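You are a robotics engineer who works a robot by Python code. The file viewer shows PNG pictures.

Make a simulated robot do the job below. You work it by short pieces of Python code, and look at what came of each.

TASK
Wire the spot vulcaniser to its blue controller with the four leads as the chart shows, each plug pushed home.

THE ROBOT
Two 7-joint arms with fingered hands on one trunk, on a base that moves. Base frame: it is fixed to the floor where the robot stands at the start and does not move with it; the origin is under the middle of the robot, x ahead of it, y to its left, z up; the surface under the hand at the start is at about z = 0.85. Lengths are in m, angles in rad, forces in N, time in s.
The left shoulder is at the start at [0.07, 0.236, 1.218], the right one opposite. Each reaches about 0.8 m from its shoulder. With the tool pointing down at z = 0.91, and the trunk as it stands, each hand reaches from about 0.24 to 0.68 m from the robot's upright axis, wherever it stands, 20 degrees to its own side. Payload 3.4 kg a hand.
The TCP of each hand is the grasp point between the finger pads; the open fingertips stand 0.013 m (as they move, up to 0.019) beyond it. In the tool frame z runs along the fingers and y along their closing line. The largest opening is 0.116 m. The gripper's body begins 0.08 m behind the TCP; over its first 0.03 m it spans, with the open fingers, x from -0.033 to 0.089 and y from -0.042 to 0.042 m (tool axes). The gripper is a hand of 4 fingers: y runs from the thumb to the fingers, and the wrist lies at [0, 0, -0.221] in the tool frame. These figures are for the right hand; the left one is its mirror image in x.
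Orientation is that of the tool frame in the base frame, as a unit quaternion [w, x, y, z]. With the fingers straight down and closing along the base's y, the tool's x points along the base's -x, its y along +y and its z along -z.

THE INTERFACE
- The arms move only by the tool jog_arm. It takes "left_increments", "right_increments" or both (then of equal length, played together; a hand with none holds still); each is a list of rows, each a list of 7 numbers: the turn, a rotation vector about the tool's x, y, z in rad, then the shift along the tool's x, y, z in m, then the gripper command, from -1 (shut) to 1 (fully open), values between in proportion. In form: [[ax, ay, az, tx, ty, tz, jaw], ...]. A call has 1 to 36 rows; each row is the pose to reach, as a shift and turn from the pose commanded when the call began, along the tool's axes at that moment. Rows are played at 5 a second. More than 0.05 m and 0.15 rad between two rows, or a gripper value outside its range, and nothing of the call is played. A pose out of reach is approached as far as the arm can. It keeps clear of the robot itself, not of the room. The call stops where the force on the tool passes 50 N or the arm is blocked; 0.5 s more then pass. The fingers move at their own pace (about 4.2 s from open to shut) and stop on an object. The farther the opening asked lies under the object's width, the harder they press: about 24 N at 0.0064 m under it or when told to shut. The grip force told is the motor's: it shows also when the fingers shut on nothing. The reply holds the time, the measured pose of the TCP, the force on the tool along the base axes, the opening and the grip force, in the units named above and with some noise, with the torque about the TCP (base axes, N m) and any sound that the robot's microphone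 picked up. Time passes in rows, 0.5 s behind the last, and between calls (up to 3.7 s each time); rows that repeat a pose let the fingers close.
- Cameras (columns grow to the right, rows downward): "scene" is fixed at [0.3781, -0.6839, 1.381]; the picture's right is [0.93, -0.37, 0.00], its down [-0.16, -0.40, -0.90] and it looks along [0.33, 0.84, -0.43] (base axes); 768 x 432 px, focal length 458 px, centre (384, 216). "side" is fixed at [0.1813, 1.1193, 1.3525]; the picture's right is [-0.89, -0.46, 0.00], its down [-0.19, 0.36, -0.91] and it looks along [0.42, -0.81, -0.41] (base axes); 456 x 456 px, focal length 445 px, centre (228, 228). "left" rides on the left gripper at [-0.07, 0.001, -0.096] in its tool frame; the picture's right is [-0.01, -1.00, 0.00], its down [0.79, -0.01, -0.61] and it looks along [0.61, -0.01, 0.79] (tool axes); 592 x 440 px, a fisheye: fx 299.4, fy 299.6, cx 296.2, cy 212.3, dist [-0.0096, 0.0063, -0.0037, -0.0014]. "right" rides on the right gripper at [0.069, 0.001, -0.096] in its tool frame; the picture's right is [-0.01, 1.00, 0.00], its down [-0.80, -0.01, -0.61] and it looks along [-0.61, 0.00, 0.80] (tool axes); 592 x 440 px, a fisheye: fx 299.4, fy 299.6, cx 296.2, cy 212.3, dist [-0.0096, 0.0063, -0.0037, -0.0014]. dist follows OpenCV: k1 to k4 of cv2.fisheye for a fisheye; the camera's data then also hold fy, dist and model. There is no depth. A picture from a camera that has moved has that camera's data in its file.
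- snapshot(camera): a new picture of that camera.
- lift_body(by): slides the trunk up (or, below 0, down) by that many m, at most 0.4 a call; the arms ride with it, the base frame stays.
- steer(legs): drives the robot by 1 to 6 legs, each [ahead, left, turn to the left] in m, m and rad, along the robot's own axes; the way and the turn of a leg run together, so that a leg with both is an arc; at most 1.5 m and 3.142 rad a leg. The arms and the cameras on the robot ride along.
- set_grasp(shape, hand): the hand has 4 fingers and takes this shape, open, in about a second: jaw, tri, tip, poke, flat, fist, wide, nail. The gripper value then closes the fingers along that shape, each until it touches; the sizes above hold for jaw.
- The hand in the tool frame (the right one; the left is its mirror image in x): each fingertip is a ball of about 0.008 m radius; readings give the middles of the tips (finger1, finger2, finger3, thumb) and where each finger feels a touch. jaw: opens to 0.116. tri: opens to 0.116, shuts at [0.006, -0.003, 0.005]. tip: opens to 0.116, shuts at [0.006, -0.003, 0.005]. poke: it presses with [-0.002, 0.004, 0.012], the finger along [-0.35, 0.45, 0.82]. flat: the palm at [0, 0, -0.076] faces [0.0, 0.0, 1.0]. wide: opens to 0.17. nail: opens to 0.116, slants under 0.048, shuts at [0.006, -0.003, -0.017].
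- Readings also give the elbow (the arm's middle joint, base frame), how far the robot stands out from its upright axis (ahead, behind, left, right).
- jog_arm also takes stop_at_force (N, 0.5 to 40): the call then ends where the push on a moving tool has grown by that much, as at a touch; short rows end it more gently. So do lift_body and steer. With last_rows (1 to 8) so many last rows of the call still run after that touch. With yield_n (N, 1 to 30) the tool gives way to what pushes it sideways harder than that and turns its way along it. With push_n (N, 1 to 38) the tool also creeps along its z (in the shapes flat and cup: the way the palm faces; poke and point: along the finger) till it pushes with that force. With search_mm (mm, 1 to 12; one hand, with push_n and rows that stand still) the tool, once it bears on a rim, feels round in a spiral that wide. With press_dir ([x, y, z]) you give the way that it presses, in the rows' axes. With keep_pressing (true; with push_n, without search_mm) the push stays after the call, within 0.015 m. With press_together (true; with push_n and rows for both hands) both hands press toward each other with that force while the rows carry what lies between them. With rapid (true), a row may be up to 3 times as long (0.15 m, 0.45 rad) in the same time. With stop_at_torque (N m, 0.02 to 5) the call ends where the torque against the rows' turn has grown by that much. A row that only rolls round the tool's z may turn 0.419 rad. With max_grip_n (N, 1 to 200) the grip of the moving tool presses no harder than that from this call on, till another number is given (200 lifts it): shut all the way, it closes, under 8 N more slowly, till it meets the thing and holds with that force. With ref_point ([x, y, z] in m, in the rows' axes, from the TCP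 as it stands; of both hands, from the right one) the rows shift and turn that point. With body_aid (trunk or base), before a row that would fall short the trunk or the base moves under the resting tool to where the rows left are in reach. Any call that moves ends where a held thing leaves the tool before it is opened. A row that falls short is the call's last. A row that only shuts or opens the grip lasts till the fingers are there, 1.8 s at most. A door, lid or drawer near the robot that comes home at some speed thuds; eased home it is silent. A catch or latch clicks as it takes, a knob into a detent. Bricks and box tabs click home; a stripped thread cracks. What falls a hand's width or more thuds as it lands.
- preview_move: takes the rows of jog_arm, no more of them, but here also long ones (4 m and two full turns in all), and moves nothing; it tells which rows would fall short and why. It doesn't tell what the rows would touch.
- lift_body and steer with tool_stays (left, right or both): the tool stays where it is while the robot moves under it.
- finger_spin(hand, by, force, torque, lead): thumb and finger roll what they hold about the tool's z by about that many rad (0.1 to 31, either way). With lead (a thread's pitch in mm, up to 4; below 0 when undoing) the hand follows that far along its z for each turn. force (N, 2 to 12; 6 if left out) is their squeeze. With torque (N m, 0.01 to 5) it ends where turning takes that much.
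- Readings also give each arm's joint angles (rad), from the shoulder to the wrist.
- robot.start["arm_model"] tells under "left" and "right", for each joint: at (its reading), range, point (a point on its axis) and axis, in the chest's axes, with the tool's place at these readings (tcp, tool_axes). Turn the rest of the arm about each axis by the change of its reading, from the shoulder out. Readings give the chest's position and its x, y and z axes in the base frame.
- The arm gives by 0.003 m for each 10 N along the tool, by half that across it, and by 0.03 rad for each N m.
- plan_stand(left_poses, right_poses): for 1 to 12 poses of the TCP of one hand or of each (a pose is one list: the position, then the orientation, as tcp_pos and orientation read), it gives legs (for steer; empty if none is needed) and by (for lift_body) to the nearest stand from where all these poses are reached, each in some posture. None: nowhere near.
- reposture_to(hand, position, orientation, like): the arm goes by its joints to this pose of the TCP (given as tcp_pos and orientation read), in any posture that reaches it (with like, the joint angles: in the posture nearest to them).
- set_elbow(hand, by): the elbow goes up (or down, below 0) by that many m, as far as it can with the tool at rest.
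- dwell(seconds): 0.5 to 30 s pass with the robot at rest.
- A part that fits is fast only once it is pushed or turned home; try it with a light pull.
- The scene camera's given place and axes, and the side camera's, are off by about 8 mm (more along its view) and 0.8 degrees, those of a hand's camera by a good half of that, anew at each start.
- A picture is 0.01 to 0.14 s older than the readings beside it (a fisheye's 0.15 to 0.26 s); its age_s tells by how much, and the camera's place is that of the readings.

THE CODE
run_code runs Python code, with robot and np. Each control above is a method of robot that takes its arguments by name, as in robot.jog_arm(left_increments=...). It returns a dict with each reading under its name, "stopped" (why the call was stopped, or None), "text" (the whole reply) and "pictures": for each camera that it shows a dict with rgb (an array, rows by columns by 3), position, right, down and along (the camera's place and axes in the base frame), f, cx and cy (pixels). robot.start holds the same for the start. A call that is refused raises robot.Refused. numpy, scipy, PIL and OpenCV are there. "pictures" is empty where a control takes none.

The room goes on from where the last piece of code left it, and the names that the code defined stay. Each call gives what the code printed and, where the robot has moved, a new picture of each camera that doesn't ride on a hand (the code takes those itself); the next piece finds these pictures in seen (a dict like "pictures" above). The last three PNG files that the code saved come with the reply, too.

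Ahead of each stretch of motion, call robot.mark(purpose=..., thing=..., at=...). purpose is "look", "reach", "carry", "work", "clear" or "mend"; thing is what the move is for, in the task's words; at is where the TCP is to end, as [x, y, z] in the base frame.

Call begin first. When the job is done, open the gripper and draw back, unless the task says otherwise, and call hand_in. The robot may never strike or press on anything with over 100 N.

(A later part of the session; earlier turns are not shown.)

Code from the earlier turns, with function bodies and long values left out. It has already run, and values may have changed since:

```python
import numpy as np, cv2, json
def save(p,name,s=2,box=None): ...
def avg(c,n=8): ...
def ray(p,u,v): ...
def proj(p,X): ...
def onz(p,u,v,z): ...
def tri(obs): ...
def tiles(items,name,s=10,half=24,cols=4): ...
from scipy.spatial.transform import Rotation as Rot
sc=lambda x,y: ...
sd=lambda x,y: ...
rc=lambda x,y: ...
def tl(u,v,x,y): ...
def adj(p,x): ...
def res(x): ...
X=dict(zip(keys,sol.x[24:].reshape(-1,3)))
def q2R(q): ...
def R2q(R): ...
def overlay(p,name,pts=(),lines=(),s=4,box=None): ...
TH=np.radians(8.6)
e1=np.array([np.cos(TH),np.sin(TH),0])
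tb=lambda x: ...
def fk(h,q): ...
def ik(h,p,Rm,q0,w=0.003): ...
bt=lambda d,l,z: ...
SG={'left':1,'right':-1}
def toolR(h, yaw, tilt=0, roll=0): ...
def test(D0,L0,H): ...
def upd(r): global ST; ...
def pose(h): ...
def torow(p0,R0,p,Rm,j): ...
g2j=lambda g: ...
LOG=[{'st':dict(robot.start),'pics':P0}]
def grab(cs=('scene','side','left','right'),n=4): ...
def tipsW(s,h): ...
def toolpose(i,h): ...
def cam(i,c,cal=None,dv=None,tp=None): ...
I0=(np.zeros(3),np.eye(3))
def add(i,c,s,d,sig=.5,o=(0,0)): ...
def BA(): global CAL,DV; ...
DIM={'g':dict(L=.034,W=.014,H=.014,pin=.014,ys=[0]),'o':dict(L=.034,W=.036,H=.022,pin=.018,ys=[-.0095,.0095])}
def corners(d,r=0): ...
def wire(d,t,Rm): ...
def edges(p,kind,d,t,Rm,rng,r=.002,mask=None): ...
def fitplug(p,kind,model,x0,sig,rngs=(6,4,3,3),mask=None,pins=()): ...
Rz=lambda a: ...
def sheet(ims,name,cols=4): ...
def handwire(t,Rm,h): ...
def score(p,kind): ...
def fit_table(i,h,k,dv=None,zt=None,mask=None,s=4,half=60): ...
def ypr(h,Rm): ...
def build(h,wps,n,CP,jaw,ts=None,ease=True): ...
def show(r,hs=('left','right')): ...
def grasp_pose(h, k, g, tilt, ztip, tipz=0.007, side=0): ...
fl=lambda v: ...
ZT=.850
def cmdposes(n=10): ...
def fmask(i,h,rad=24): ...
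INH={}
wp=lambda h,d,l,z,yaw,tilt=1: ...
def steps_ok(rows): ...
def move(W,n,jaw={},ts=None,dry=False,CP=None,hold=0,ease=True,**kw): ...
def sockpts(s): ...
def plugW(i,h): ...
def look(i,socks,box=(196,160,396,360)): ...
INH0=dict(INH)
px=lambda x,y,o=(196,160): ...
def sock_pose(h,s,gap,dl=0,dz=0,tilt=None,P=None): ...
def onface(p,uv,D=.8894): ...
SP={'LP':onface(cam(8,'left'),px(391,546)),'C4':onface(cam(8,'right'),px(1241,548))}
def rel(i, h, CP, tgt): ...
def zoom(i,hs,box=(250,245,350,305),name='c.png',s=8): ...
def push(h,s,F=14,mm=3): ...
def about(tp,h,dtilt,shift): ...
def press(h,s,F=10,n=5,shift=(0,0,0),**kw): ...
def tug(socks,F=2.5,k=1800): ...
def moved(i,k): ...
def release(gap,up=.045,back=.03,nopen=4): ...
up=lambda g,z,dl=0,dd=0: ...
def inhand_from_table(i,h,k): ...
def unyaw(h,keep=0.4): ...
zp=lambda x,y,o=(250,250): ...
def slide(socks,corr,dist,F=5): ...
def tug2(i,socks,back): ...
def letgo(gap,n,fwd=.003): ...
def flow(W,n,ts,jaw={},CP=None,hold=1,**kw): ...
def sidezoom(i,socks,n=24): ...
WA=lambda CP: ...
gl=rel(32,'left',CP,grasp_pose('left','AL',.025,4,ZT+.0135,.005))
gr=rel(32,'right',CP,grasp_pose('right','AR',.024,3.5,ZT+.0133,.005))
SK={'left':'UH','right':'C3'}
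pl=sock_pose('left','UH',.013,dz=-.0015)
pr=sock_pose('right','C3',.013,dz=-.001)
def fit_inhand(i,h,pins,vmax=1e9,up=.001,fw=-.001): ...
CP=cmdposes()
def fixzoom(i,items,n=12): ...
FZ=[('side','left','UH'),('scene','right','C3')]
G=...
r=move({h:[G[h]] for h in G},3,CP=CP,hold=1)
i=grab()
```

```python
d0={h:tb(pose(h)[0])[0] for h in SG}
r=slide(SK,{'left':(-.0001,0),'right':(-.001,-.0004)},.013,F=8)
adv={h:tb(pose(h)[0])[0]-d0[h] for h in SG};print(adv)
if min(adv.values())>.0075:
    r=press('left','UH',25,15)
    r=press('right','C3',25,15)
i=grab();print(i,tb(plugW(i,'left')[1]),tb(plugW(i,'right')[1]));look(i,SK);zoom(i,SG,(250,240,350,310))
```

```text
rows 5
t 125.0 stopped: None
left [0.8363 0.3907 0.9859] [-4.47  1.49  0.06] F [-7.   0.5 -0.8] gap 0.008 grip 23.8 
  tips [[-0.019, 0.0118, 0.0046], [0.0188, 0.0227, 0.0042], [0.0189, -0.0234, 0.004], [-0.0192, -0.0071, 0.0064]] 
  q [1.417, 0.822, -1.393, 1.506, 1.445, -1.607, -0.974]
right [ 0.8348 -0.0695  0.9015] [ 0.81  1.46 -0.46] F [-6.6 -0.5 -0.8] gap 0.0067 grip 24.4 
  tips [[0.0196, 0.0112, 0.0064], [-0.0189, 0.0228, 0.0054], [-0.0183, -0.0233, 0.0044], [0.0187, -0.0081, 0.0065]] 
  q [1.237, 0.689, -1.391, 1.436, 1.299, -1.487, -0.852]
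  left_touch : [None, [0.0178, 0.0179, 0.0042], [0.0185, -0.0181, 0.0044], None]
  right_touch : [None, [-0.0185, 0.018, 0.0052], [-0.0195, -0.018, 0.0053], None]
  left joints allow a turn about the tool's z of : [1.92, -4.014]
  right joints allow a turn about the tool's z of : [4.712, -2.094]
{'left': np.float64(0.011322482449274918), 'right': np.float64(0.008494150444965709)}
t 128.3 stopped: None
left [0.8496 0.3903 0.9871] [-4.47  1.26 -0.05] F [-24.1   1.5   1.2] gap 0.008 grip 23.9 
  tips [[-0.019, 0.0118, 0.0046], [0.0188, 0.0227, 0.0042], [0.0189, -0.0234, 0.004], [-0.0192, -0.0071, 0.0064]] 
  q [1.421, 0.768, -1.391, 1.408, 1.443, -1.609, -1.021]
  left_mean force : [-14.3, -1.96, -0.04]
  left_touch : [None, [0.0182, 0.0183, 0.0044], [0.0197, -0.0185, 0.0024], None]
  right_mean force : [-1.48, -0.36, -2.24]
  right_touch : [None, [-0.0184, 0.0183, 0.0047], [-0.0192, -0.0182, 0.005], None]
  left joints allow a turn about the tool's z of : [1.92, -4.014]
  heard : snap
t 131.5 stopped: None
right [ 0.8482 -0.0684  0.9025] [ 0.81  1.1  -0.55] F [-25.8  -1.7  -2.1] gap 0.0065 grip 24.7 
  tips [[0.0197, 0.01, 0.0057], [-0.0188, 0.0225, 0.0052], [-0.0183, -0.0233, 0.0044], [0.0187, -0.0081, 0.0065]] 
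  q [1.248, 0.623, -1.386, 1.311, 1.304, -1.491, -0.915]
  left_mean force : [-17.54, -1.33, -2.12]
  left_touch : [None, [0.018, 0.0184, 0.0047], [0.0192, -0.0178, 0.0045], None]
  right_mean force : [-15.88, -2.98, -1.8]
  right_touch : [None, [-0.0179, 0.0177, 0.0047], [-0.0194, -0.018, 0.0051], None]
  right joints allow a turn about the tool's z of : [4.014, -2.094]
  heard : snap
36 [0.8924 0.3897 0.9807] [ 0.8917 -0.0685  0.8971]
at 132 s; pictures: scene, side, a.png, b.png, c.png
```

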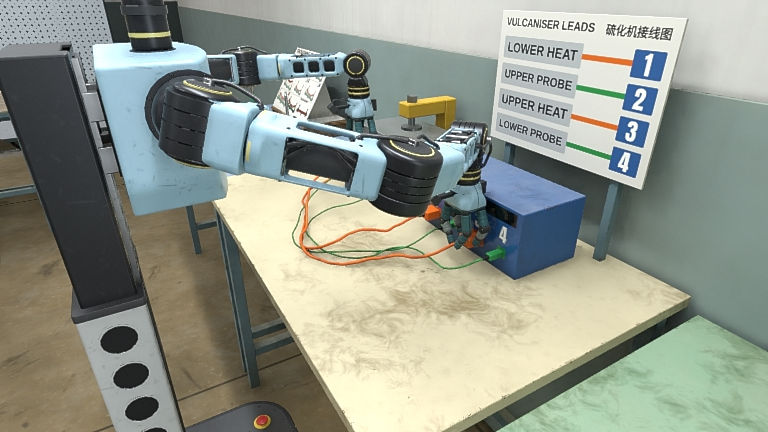

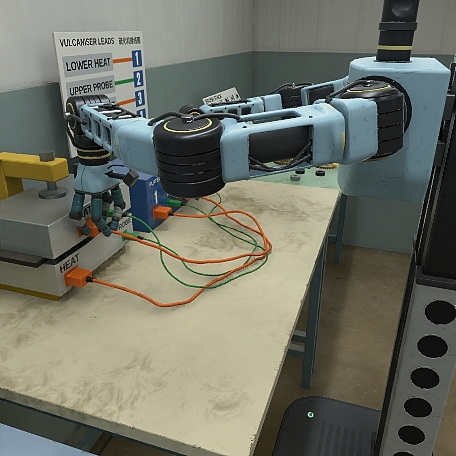

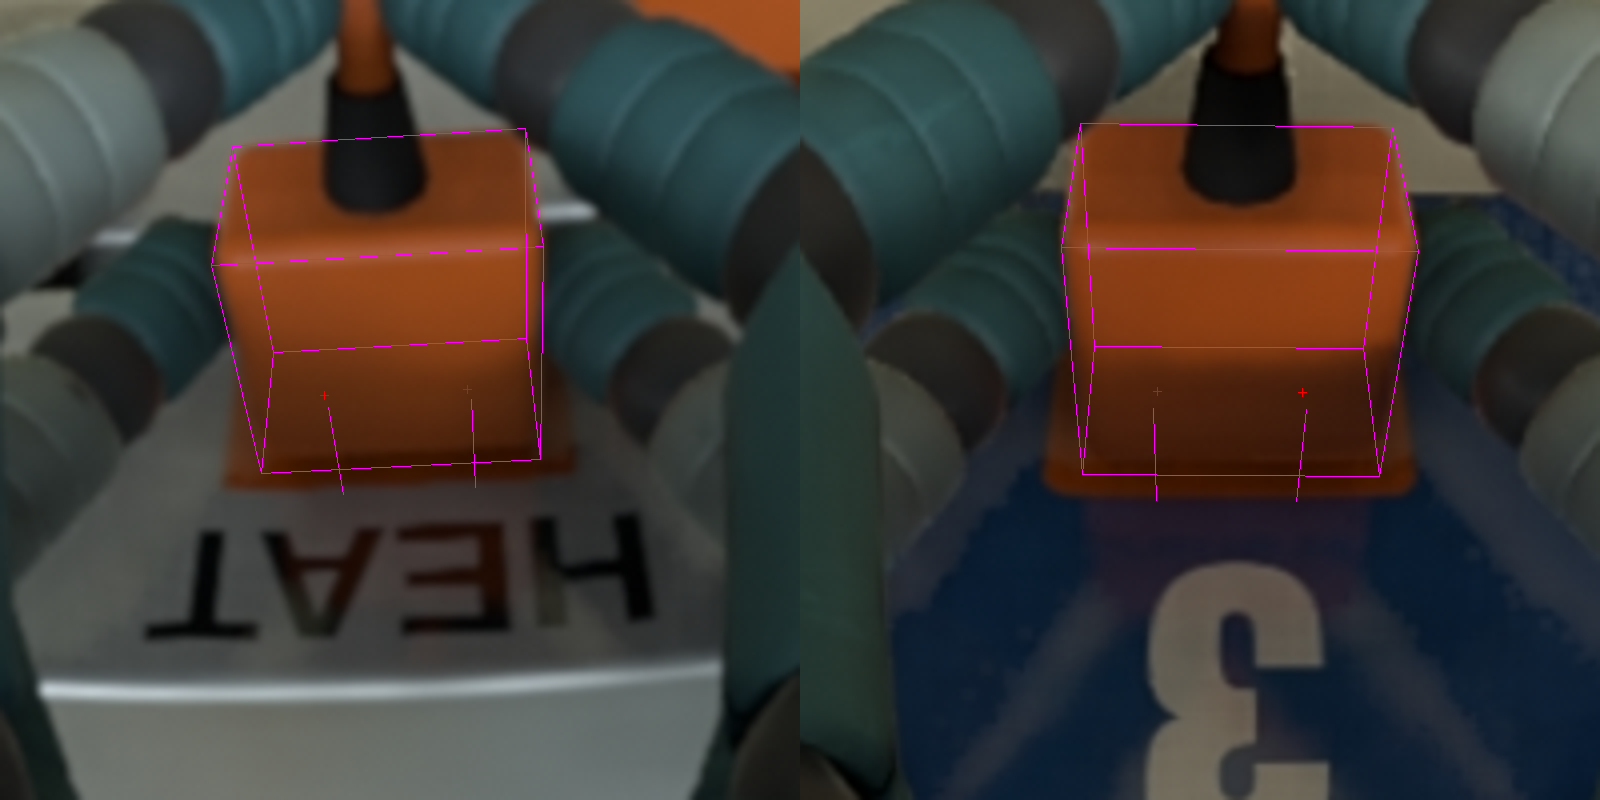

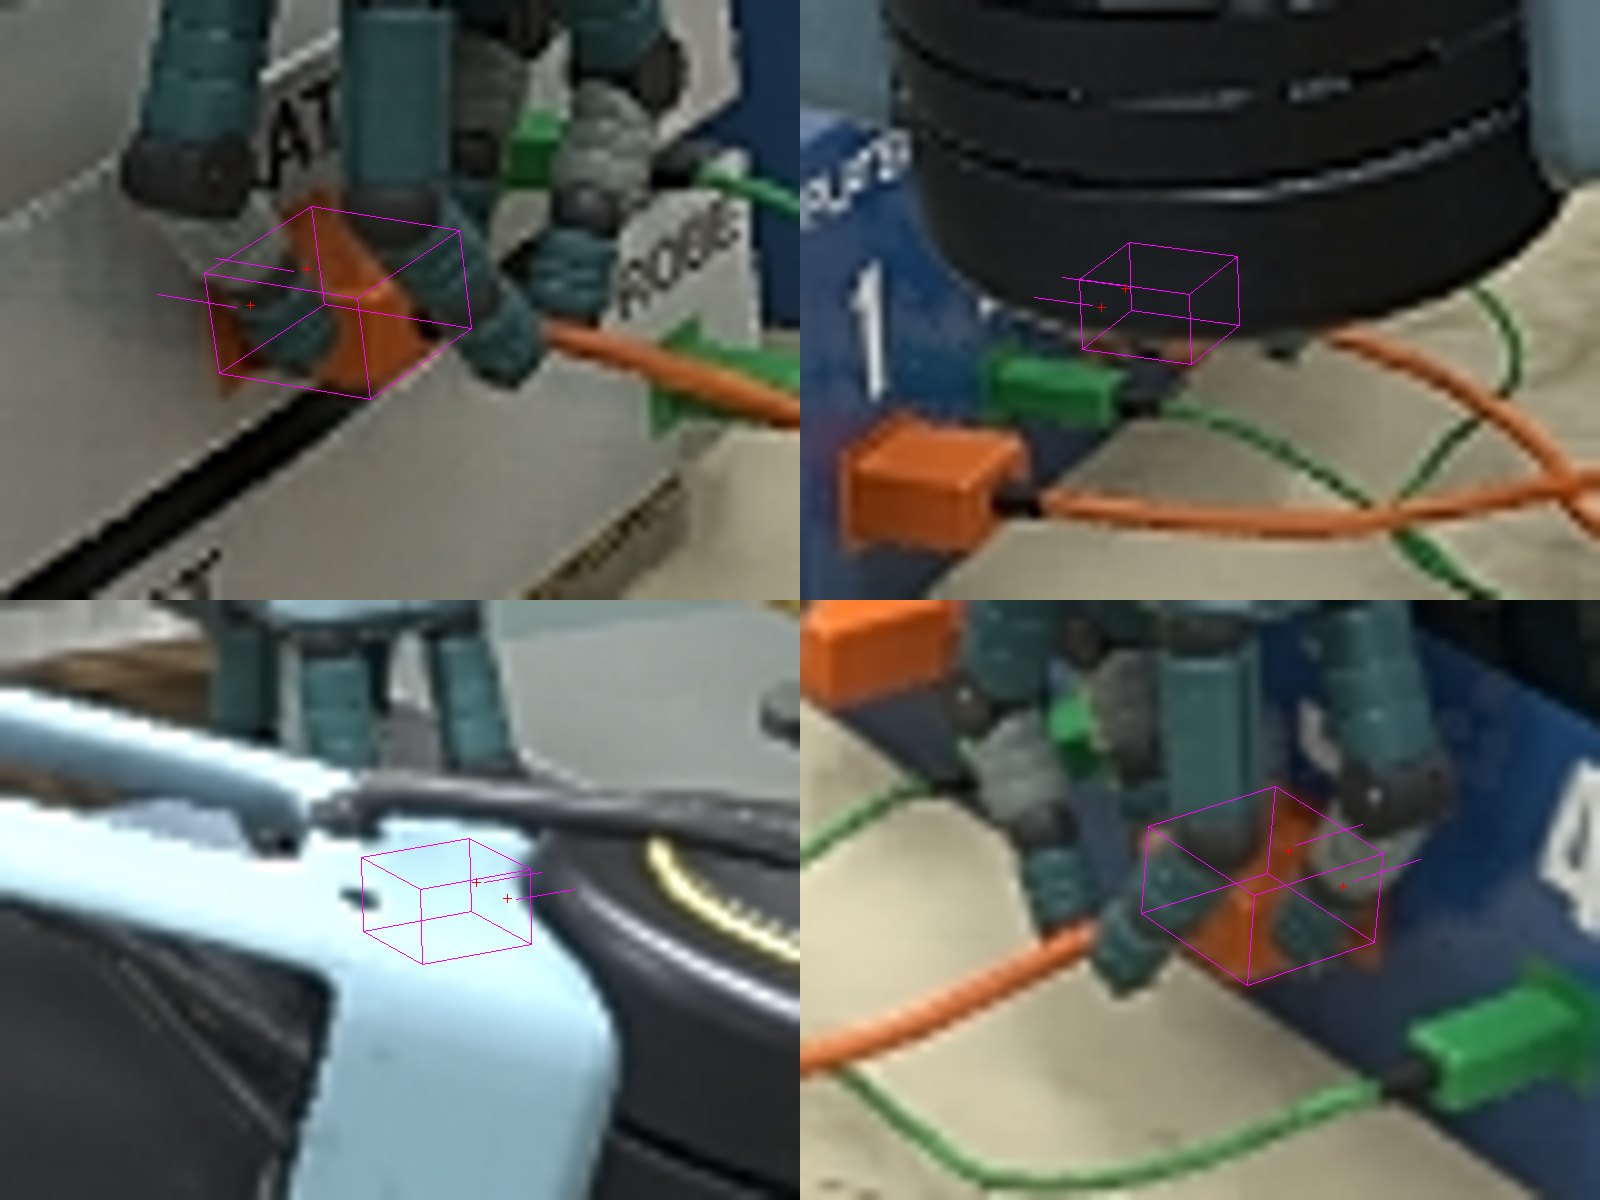

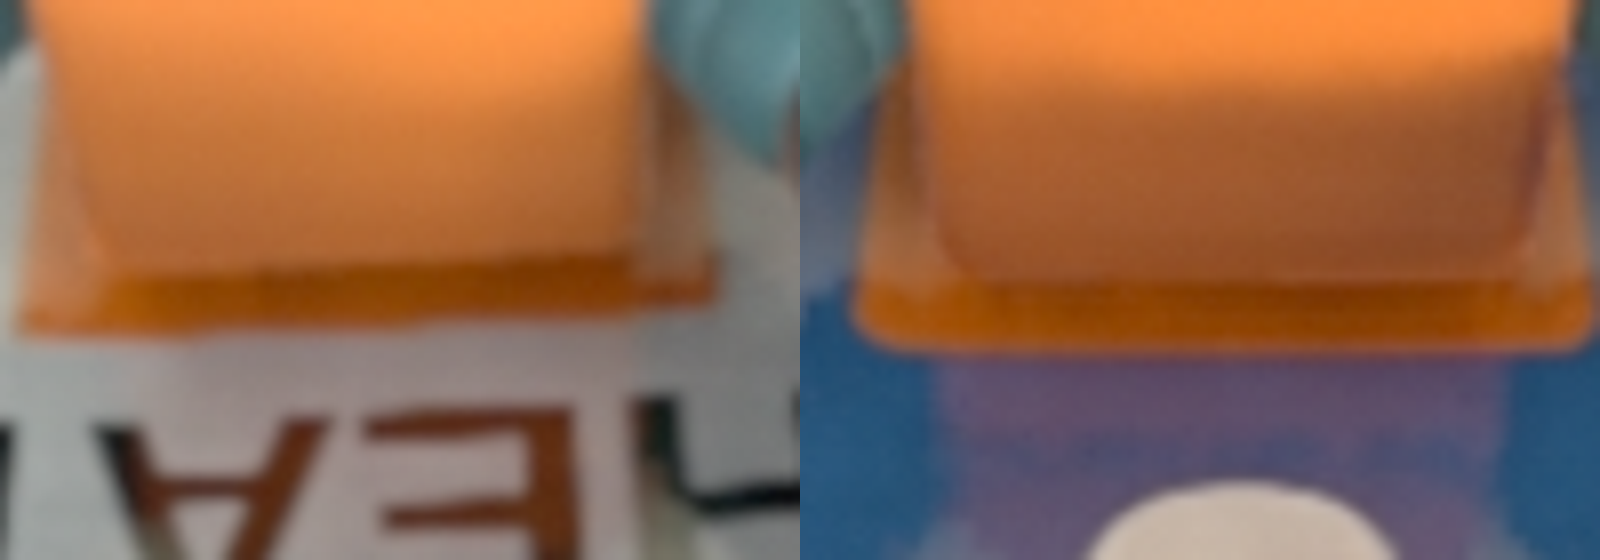

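```python
r=tug2(36,SK,.0055)
i=grab();print(i,tb(plugW(i,'left')[1]),tb(plugW(i,'right')[1]));zoom(i,SG,(250,240,350,310))
```

```text
left cmd [0.8566 0.3906 0.9864] est [0.849  0.3908 0.9868] [-12.8895   1.0391  -3.2   ]
right cmd [ 0.8596 -0.0685  0.901 ] est [ 0.8484 -0.0682  0.9027] [-25.838   -1.6549  -2.1   ]
rows 3
t 132.8 stopped: None
left [0.8472 0.3903 0.9858] [-4.36  1.72 -0.06] F [ 6.9 -1.2  0.3] gap 0.0081 grip 24.5 
  tips [[-0.019, 0.0118, 0.0046], [0.0188, 0.0227, 0.0042], [0.0189, -0.0234, 0.004], [-0.0192, -0.0071, 0.0064]] 
  q [1.415, 0.812, -1.381, 1.485, 1.438, -1.606, -0.986]
right [ 0.847  -0.0683  0.9015] [ 0.81  1.57 -0.47] F [ 7.1 -1.7  0.6] gap 0.0065 grip 23.6 
  tips [[0.0197, 0.01, 0.0057], [-0.0188, 0.0225, 0.0052], [-0.0183, -0.0233, 0.0044], [0.0187, -0.0081, 0.0065]] 
  q [1.239, 0.677, -1.379, 1.417, 1.29, -1.489, -0.864]
  left_mean force : [3.94, 0.41, 0.92]
  left_touch : [None, [0.0181, 0.0176, 0.0046], [0.0187, -0.0174, 0.0037], None]
  right_mean force : [4.85, 0.13, 0.33]
  right_touch : [None, [-0.0181, 0.0182, 0.0046], [-0.0191, -0.0178, 0.0048], None]
  left joints allow a turn about the tool's z of : [1.92, -4.014]
  right joints allow a turn about the tool's z of : [4.712, -2.094]
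37 [0.8916 0.3893 0.9803] [ 0.89   -0.0687  0.8966]
at 133 s; pictures: scene, side, c.png
```

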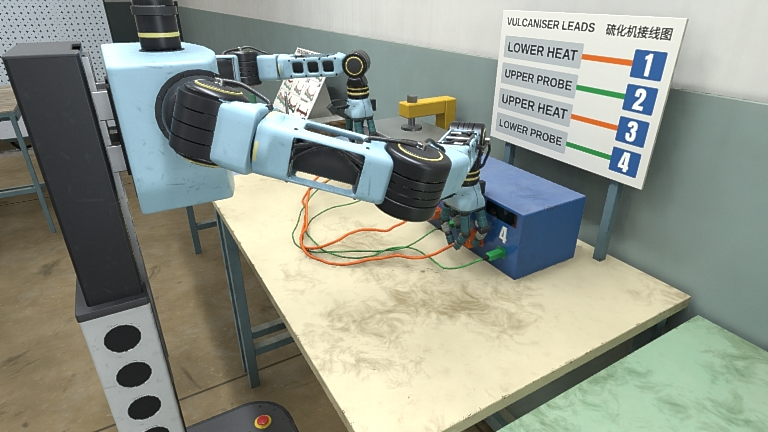

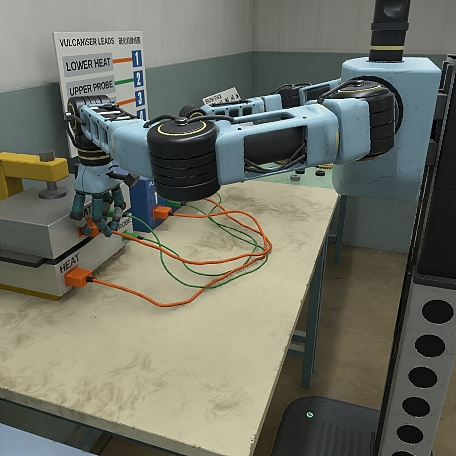

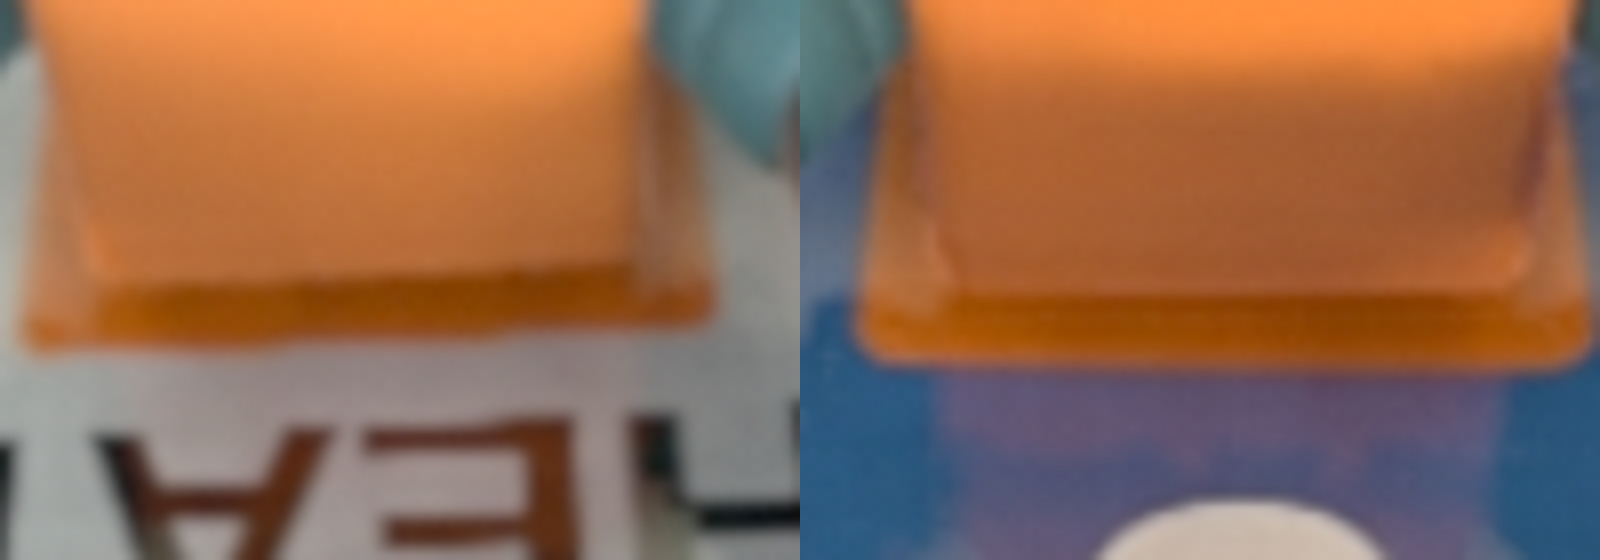

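```python
r=letgo(.05,7)
assert all(min(abs(t[1]) for t in r[h+'_fingertips'])>.028 for h in SG)
CP=cmdposes();js=[g2j(.05)]*4+[1.0]
el=wp('left',.70,.38,1.08,0,8);er=wp('right',.70,-.07,1.06,0,8)
robot.mark(purpose='clear',thing='wired vulcaniser and controller',at=fl(er[0]))
r=flow({'left':[up(CP['left'],.04,0,-.025),el],'right':[up(CP['right'],.045,0,-.025),er]},13,ts=[0,.3,1],hold=3,CP=CP,jaw={'left':js,'right':js})
i=grab(n=6)
sheet([overlay(cam(i,h),None,s=2.6,box=(0,0,592,300)).rotate(180) for h in SG],'a.png',1)
save(LOG[i]['pics']['scene'],'b.png',5,(280,100,600,300));save(LOG[i]['pics']['side'],'c.png',6,(40,160,300,320))
```

```text
t 134.4 stopped: None
left [0.847  0.3902 0.9861] [-4.47  1.71 -0.18] F [ 0.3 -0.1 -0.1] gap 0.051 grip 0.1 
  tips [[-0.0194, 0.0323, 0.0049], [0.0188, 0.033, 0.0047], [0.0188, -0.0335, 0.0037], [-0.0178, -0.0329, 0.0048]] 
  q [1.415, 0.799, -1.382, 1.464, 1.438, -1.607, -0.993]
right [ 0.8465 -0.0686  0.9019] [ 0.81  1.57 -0.47] F [0.  0.1 0. ] gap 0.0503 grip 0.1 
  tips [[0.0185, 0.0333, 0.0041], [-0.0195, 0.0328, 0.0045], [-0.0195, -0.0345, 0.0048], [0.0189, -0.0332, 0.0034]] 
  q [1.239, 0.668, -1.379, 1.398, 1.292, -1.489, -0.873]
  left_mean force : [0.77, 0.03, -0.03]
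  right_mean force : [0.64, -0.07, -0.21]
  left joints allow a turn about the tool's z of : [1.92, -4.014]
  right joints allow a turn about the tool's z of : [4.712, -2.094]
rows 14
t 137.8 stopped: None
left [0.7001 0.3794 1.0807] [-0.2   7.7  -0.11] F [ 0.6  0.6 -0.3] gap 0.1146 grip 0.1 
  tips [[-0.0197, 0.0658, 0.0043], [0.0195, 0.0669, 0.005], [0.0182, -0.0657, 0.0045], [-0.0172, -0.0654, 0.0035]] 
  q [1.517, 1.19, -1.232, 2.224, 1.613, -1.738, -0.548]
right [ 0.6998 -0.0705  1.0587] [ 0.03  7.92 -0.14] F [ 0.3 -0.1  0.3] gap 0.1145 grip 0.0 
  tips [[0.0196, 0.0662, 0.0034], [-0.0184, 0.0665, 0.0045], [-0.0191, -0.0659, 0.0055], [0.0188, -0.0656, 0.0037]] 
  q [1.398, 1.089, -1.182, 2.232, 1.524, -1.747, -0.466]
  left_mean force : [-0.59, -0.1, 0.2]
  right_mean force : [-0.41, 0.08, 0.02]
  left joints allow a turn about the tool's z of : [2.443, -3.491]
  right joints allow a turn about the tool's z of : [3.491, -2.443]
at 138 s; pictures: scene, side, a.png, b.png, c.png
```

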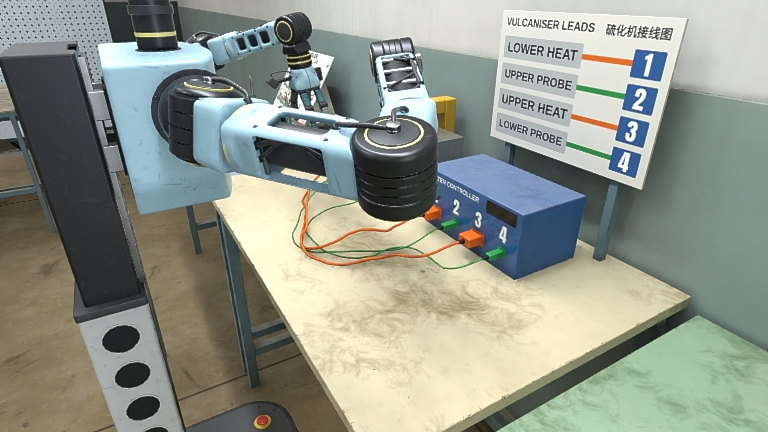

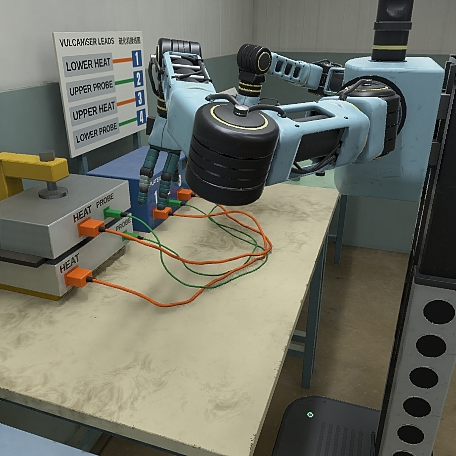

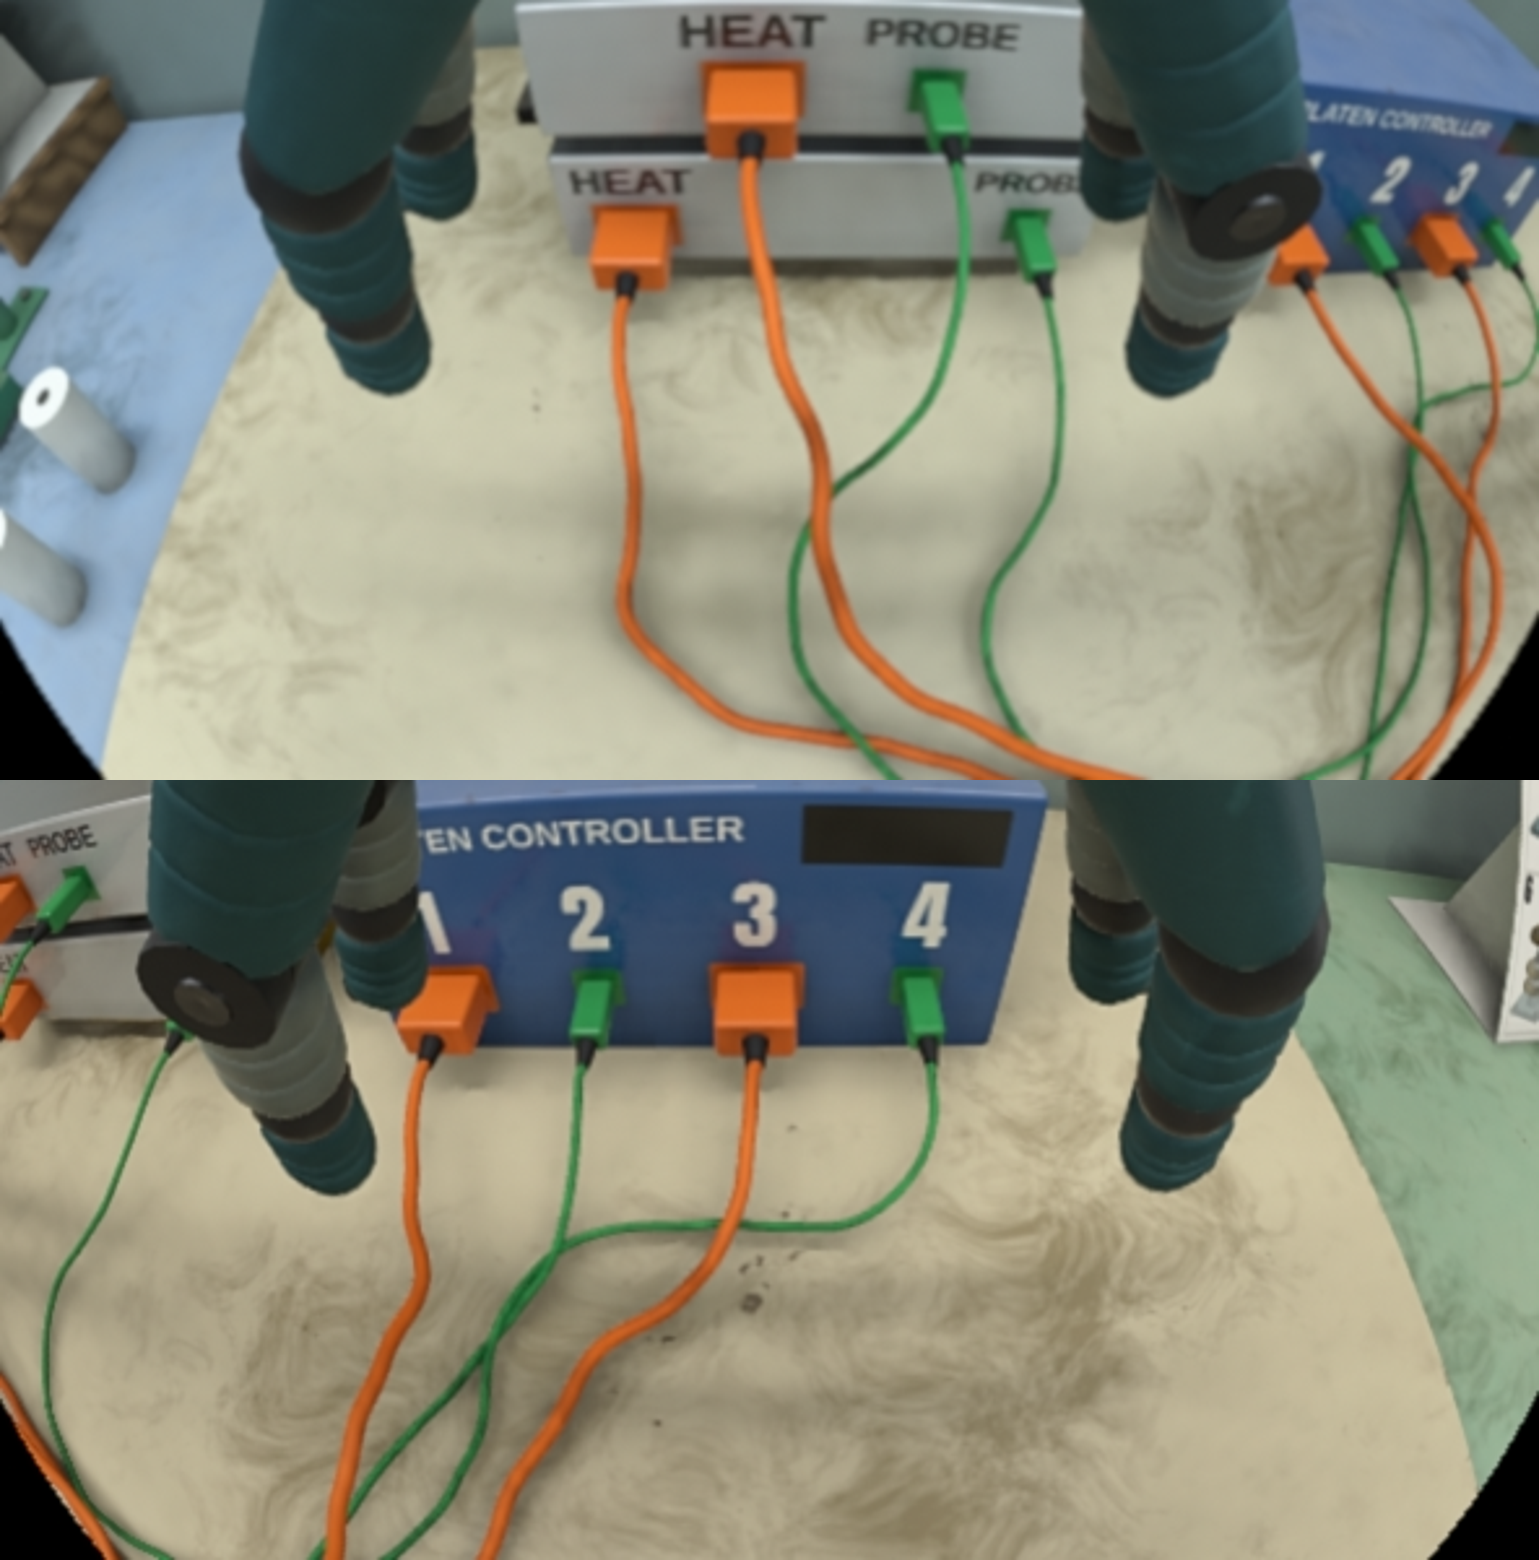

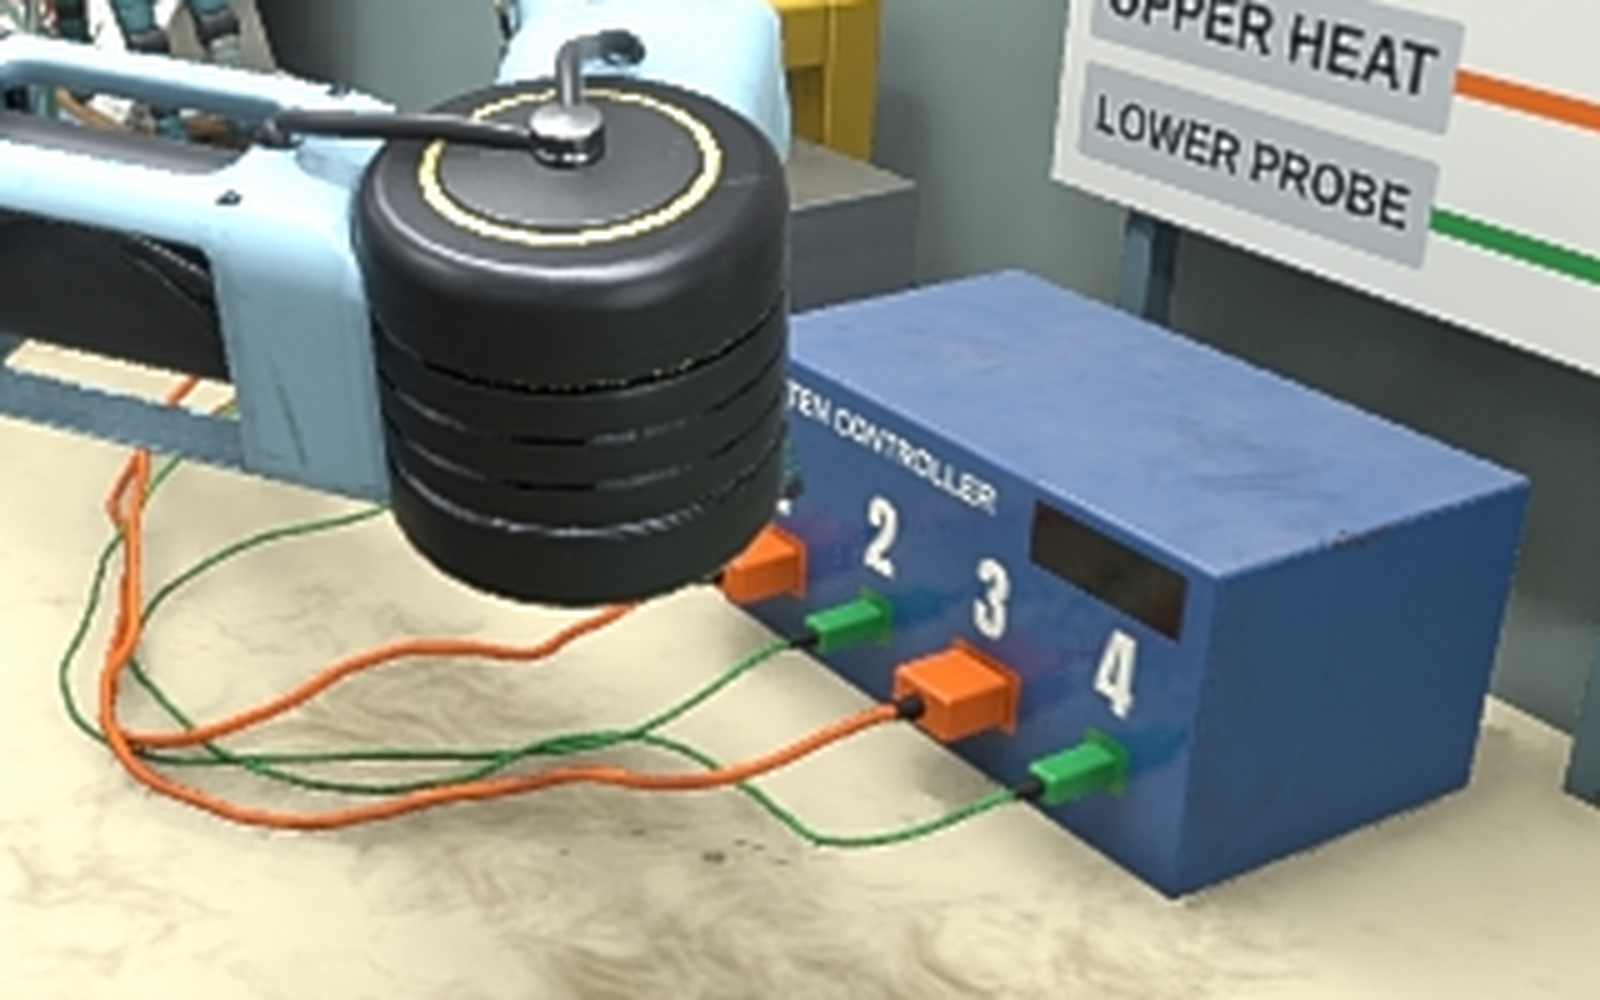

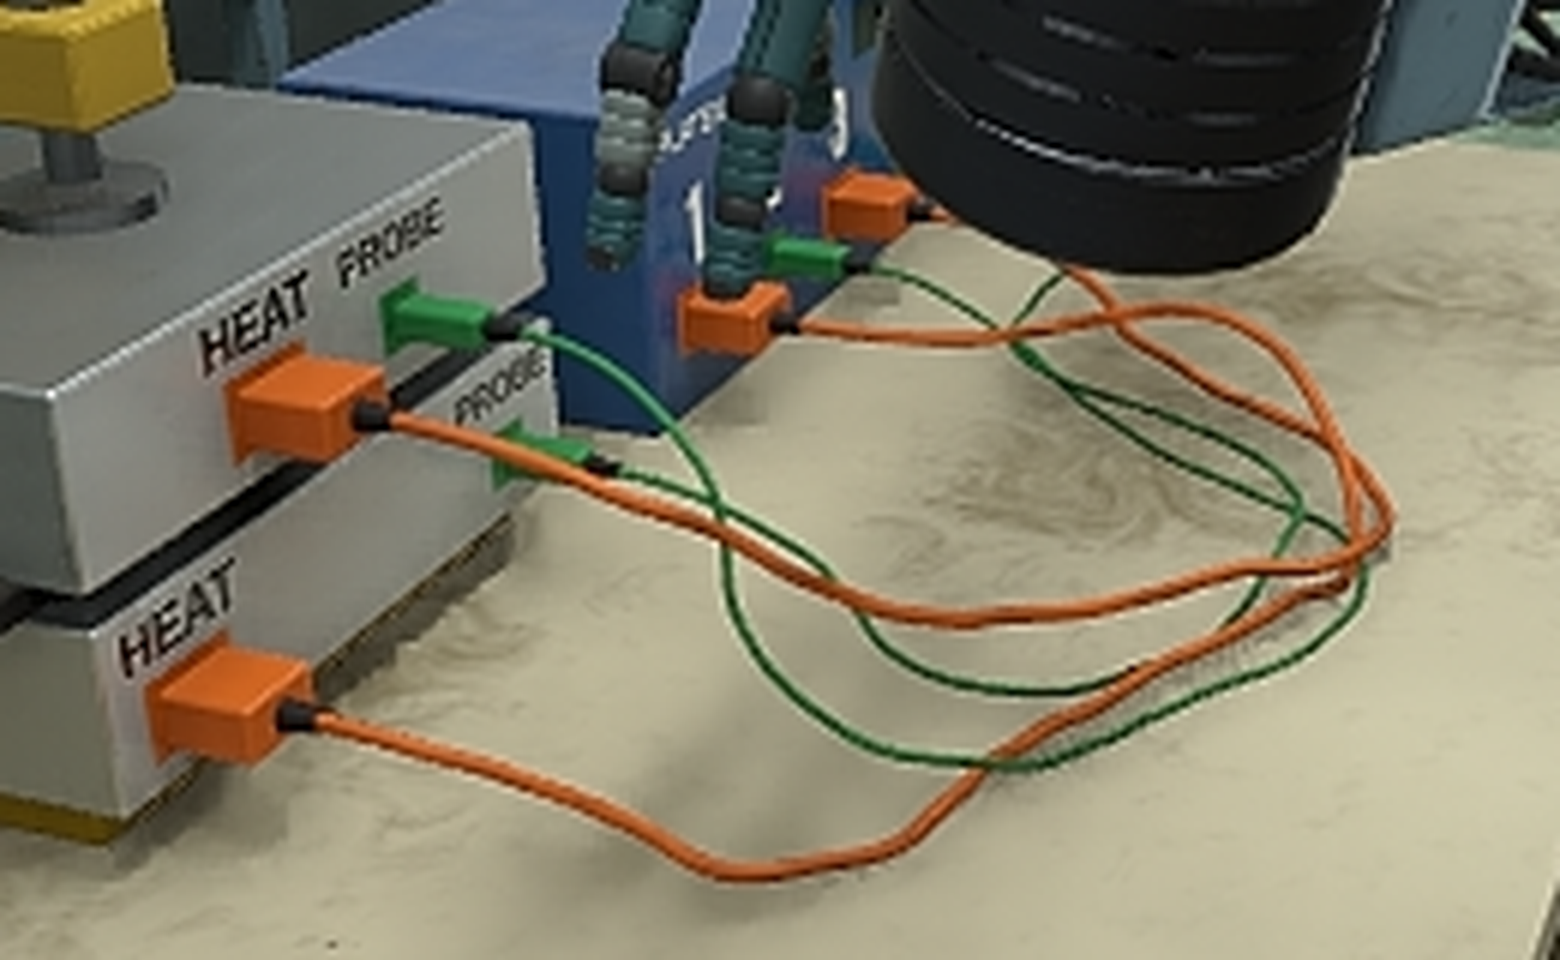

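```python
ims=[]
for c,s,k in [('side','LH','o'),('side','UH','o'),('side','UP','g'),('side','LP','g'),('scene','C1','o'),('scene','C2','g'),('scene','C3','o'),('scene','C4','g')]:
    p=cam(i,c);u,v=proj(p,X[s]-.02*e1)[0].astype(int);ims.append(overlay(p,None,lines=wire(DIM[k],X[s],Rz(TH))[:12],s=9,box=(u-22,v-22,u+22,v+22)))
sheet(ims,'a.png')
```

```text
at 138 s; pictures: a.png
```

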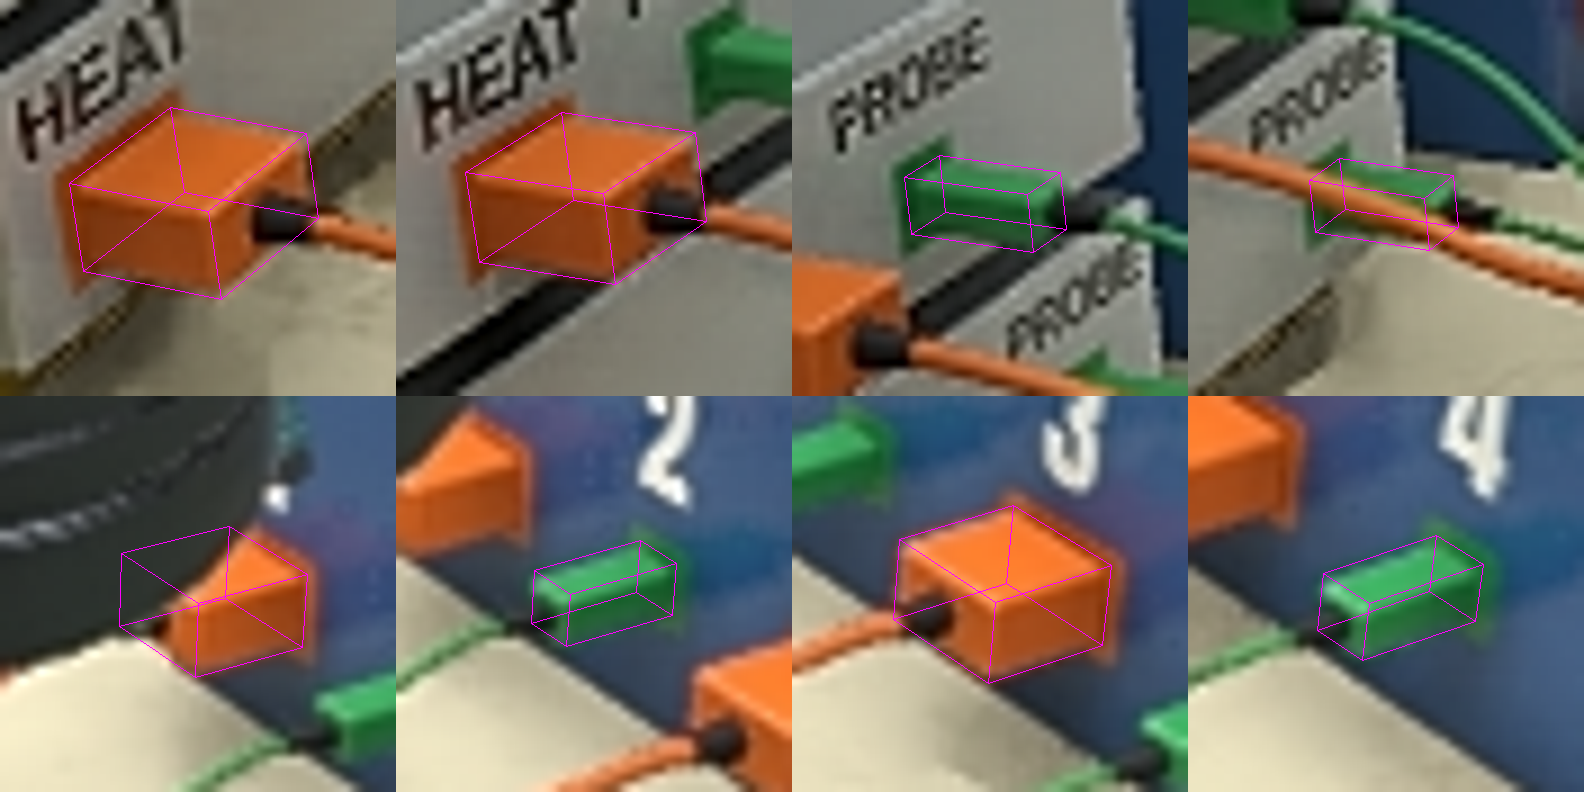

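Request:
hand_in()

```text
Handed in.
```

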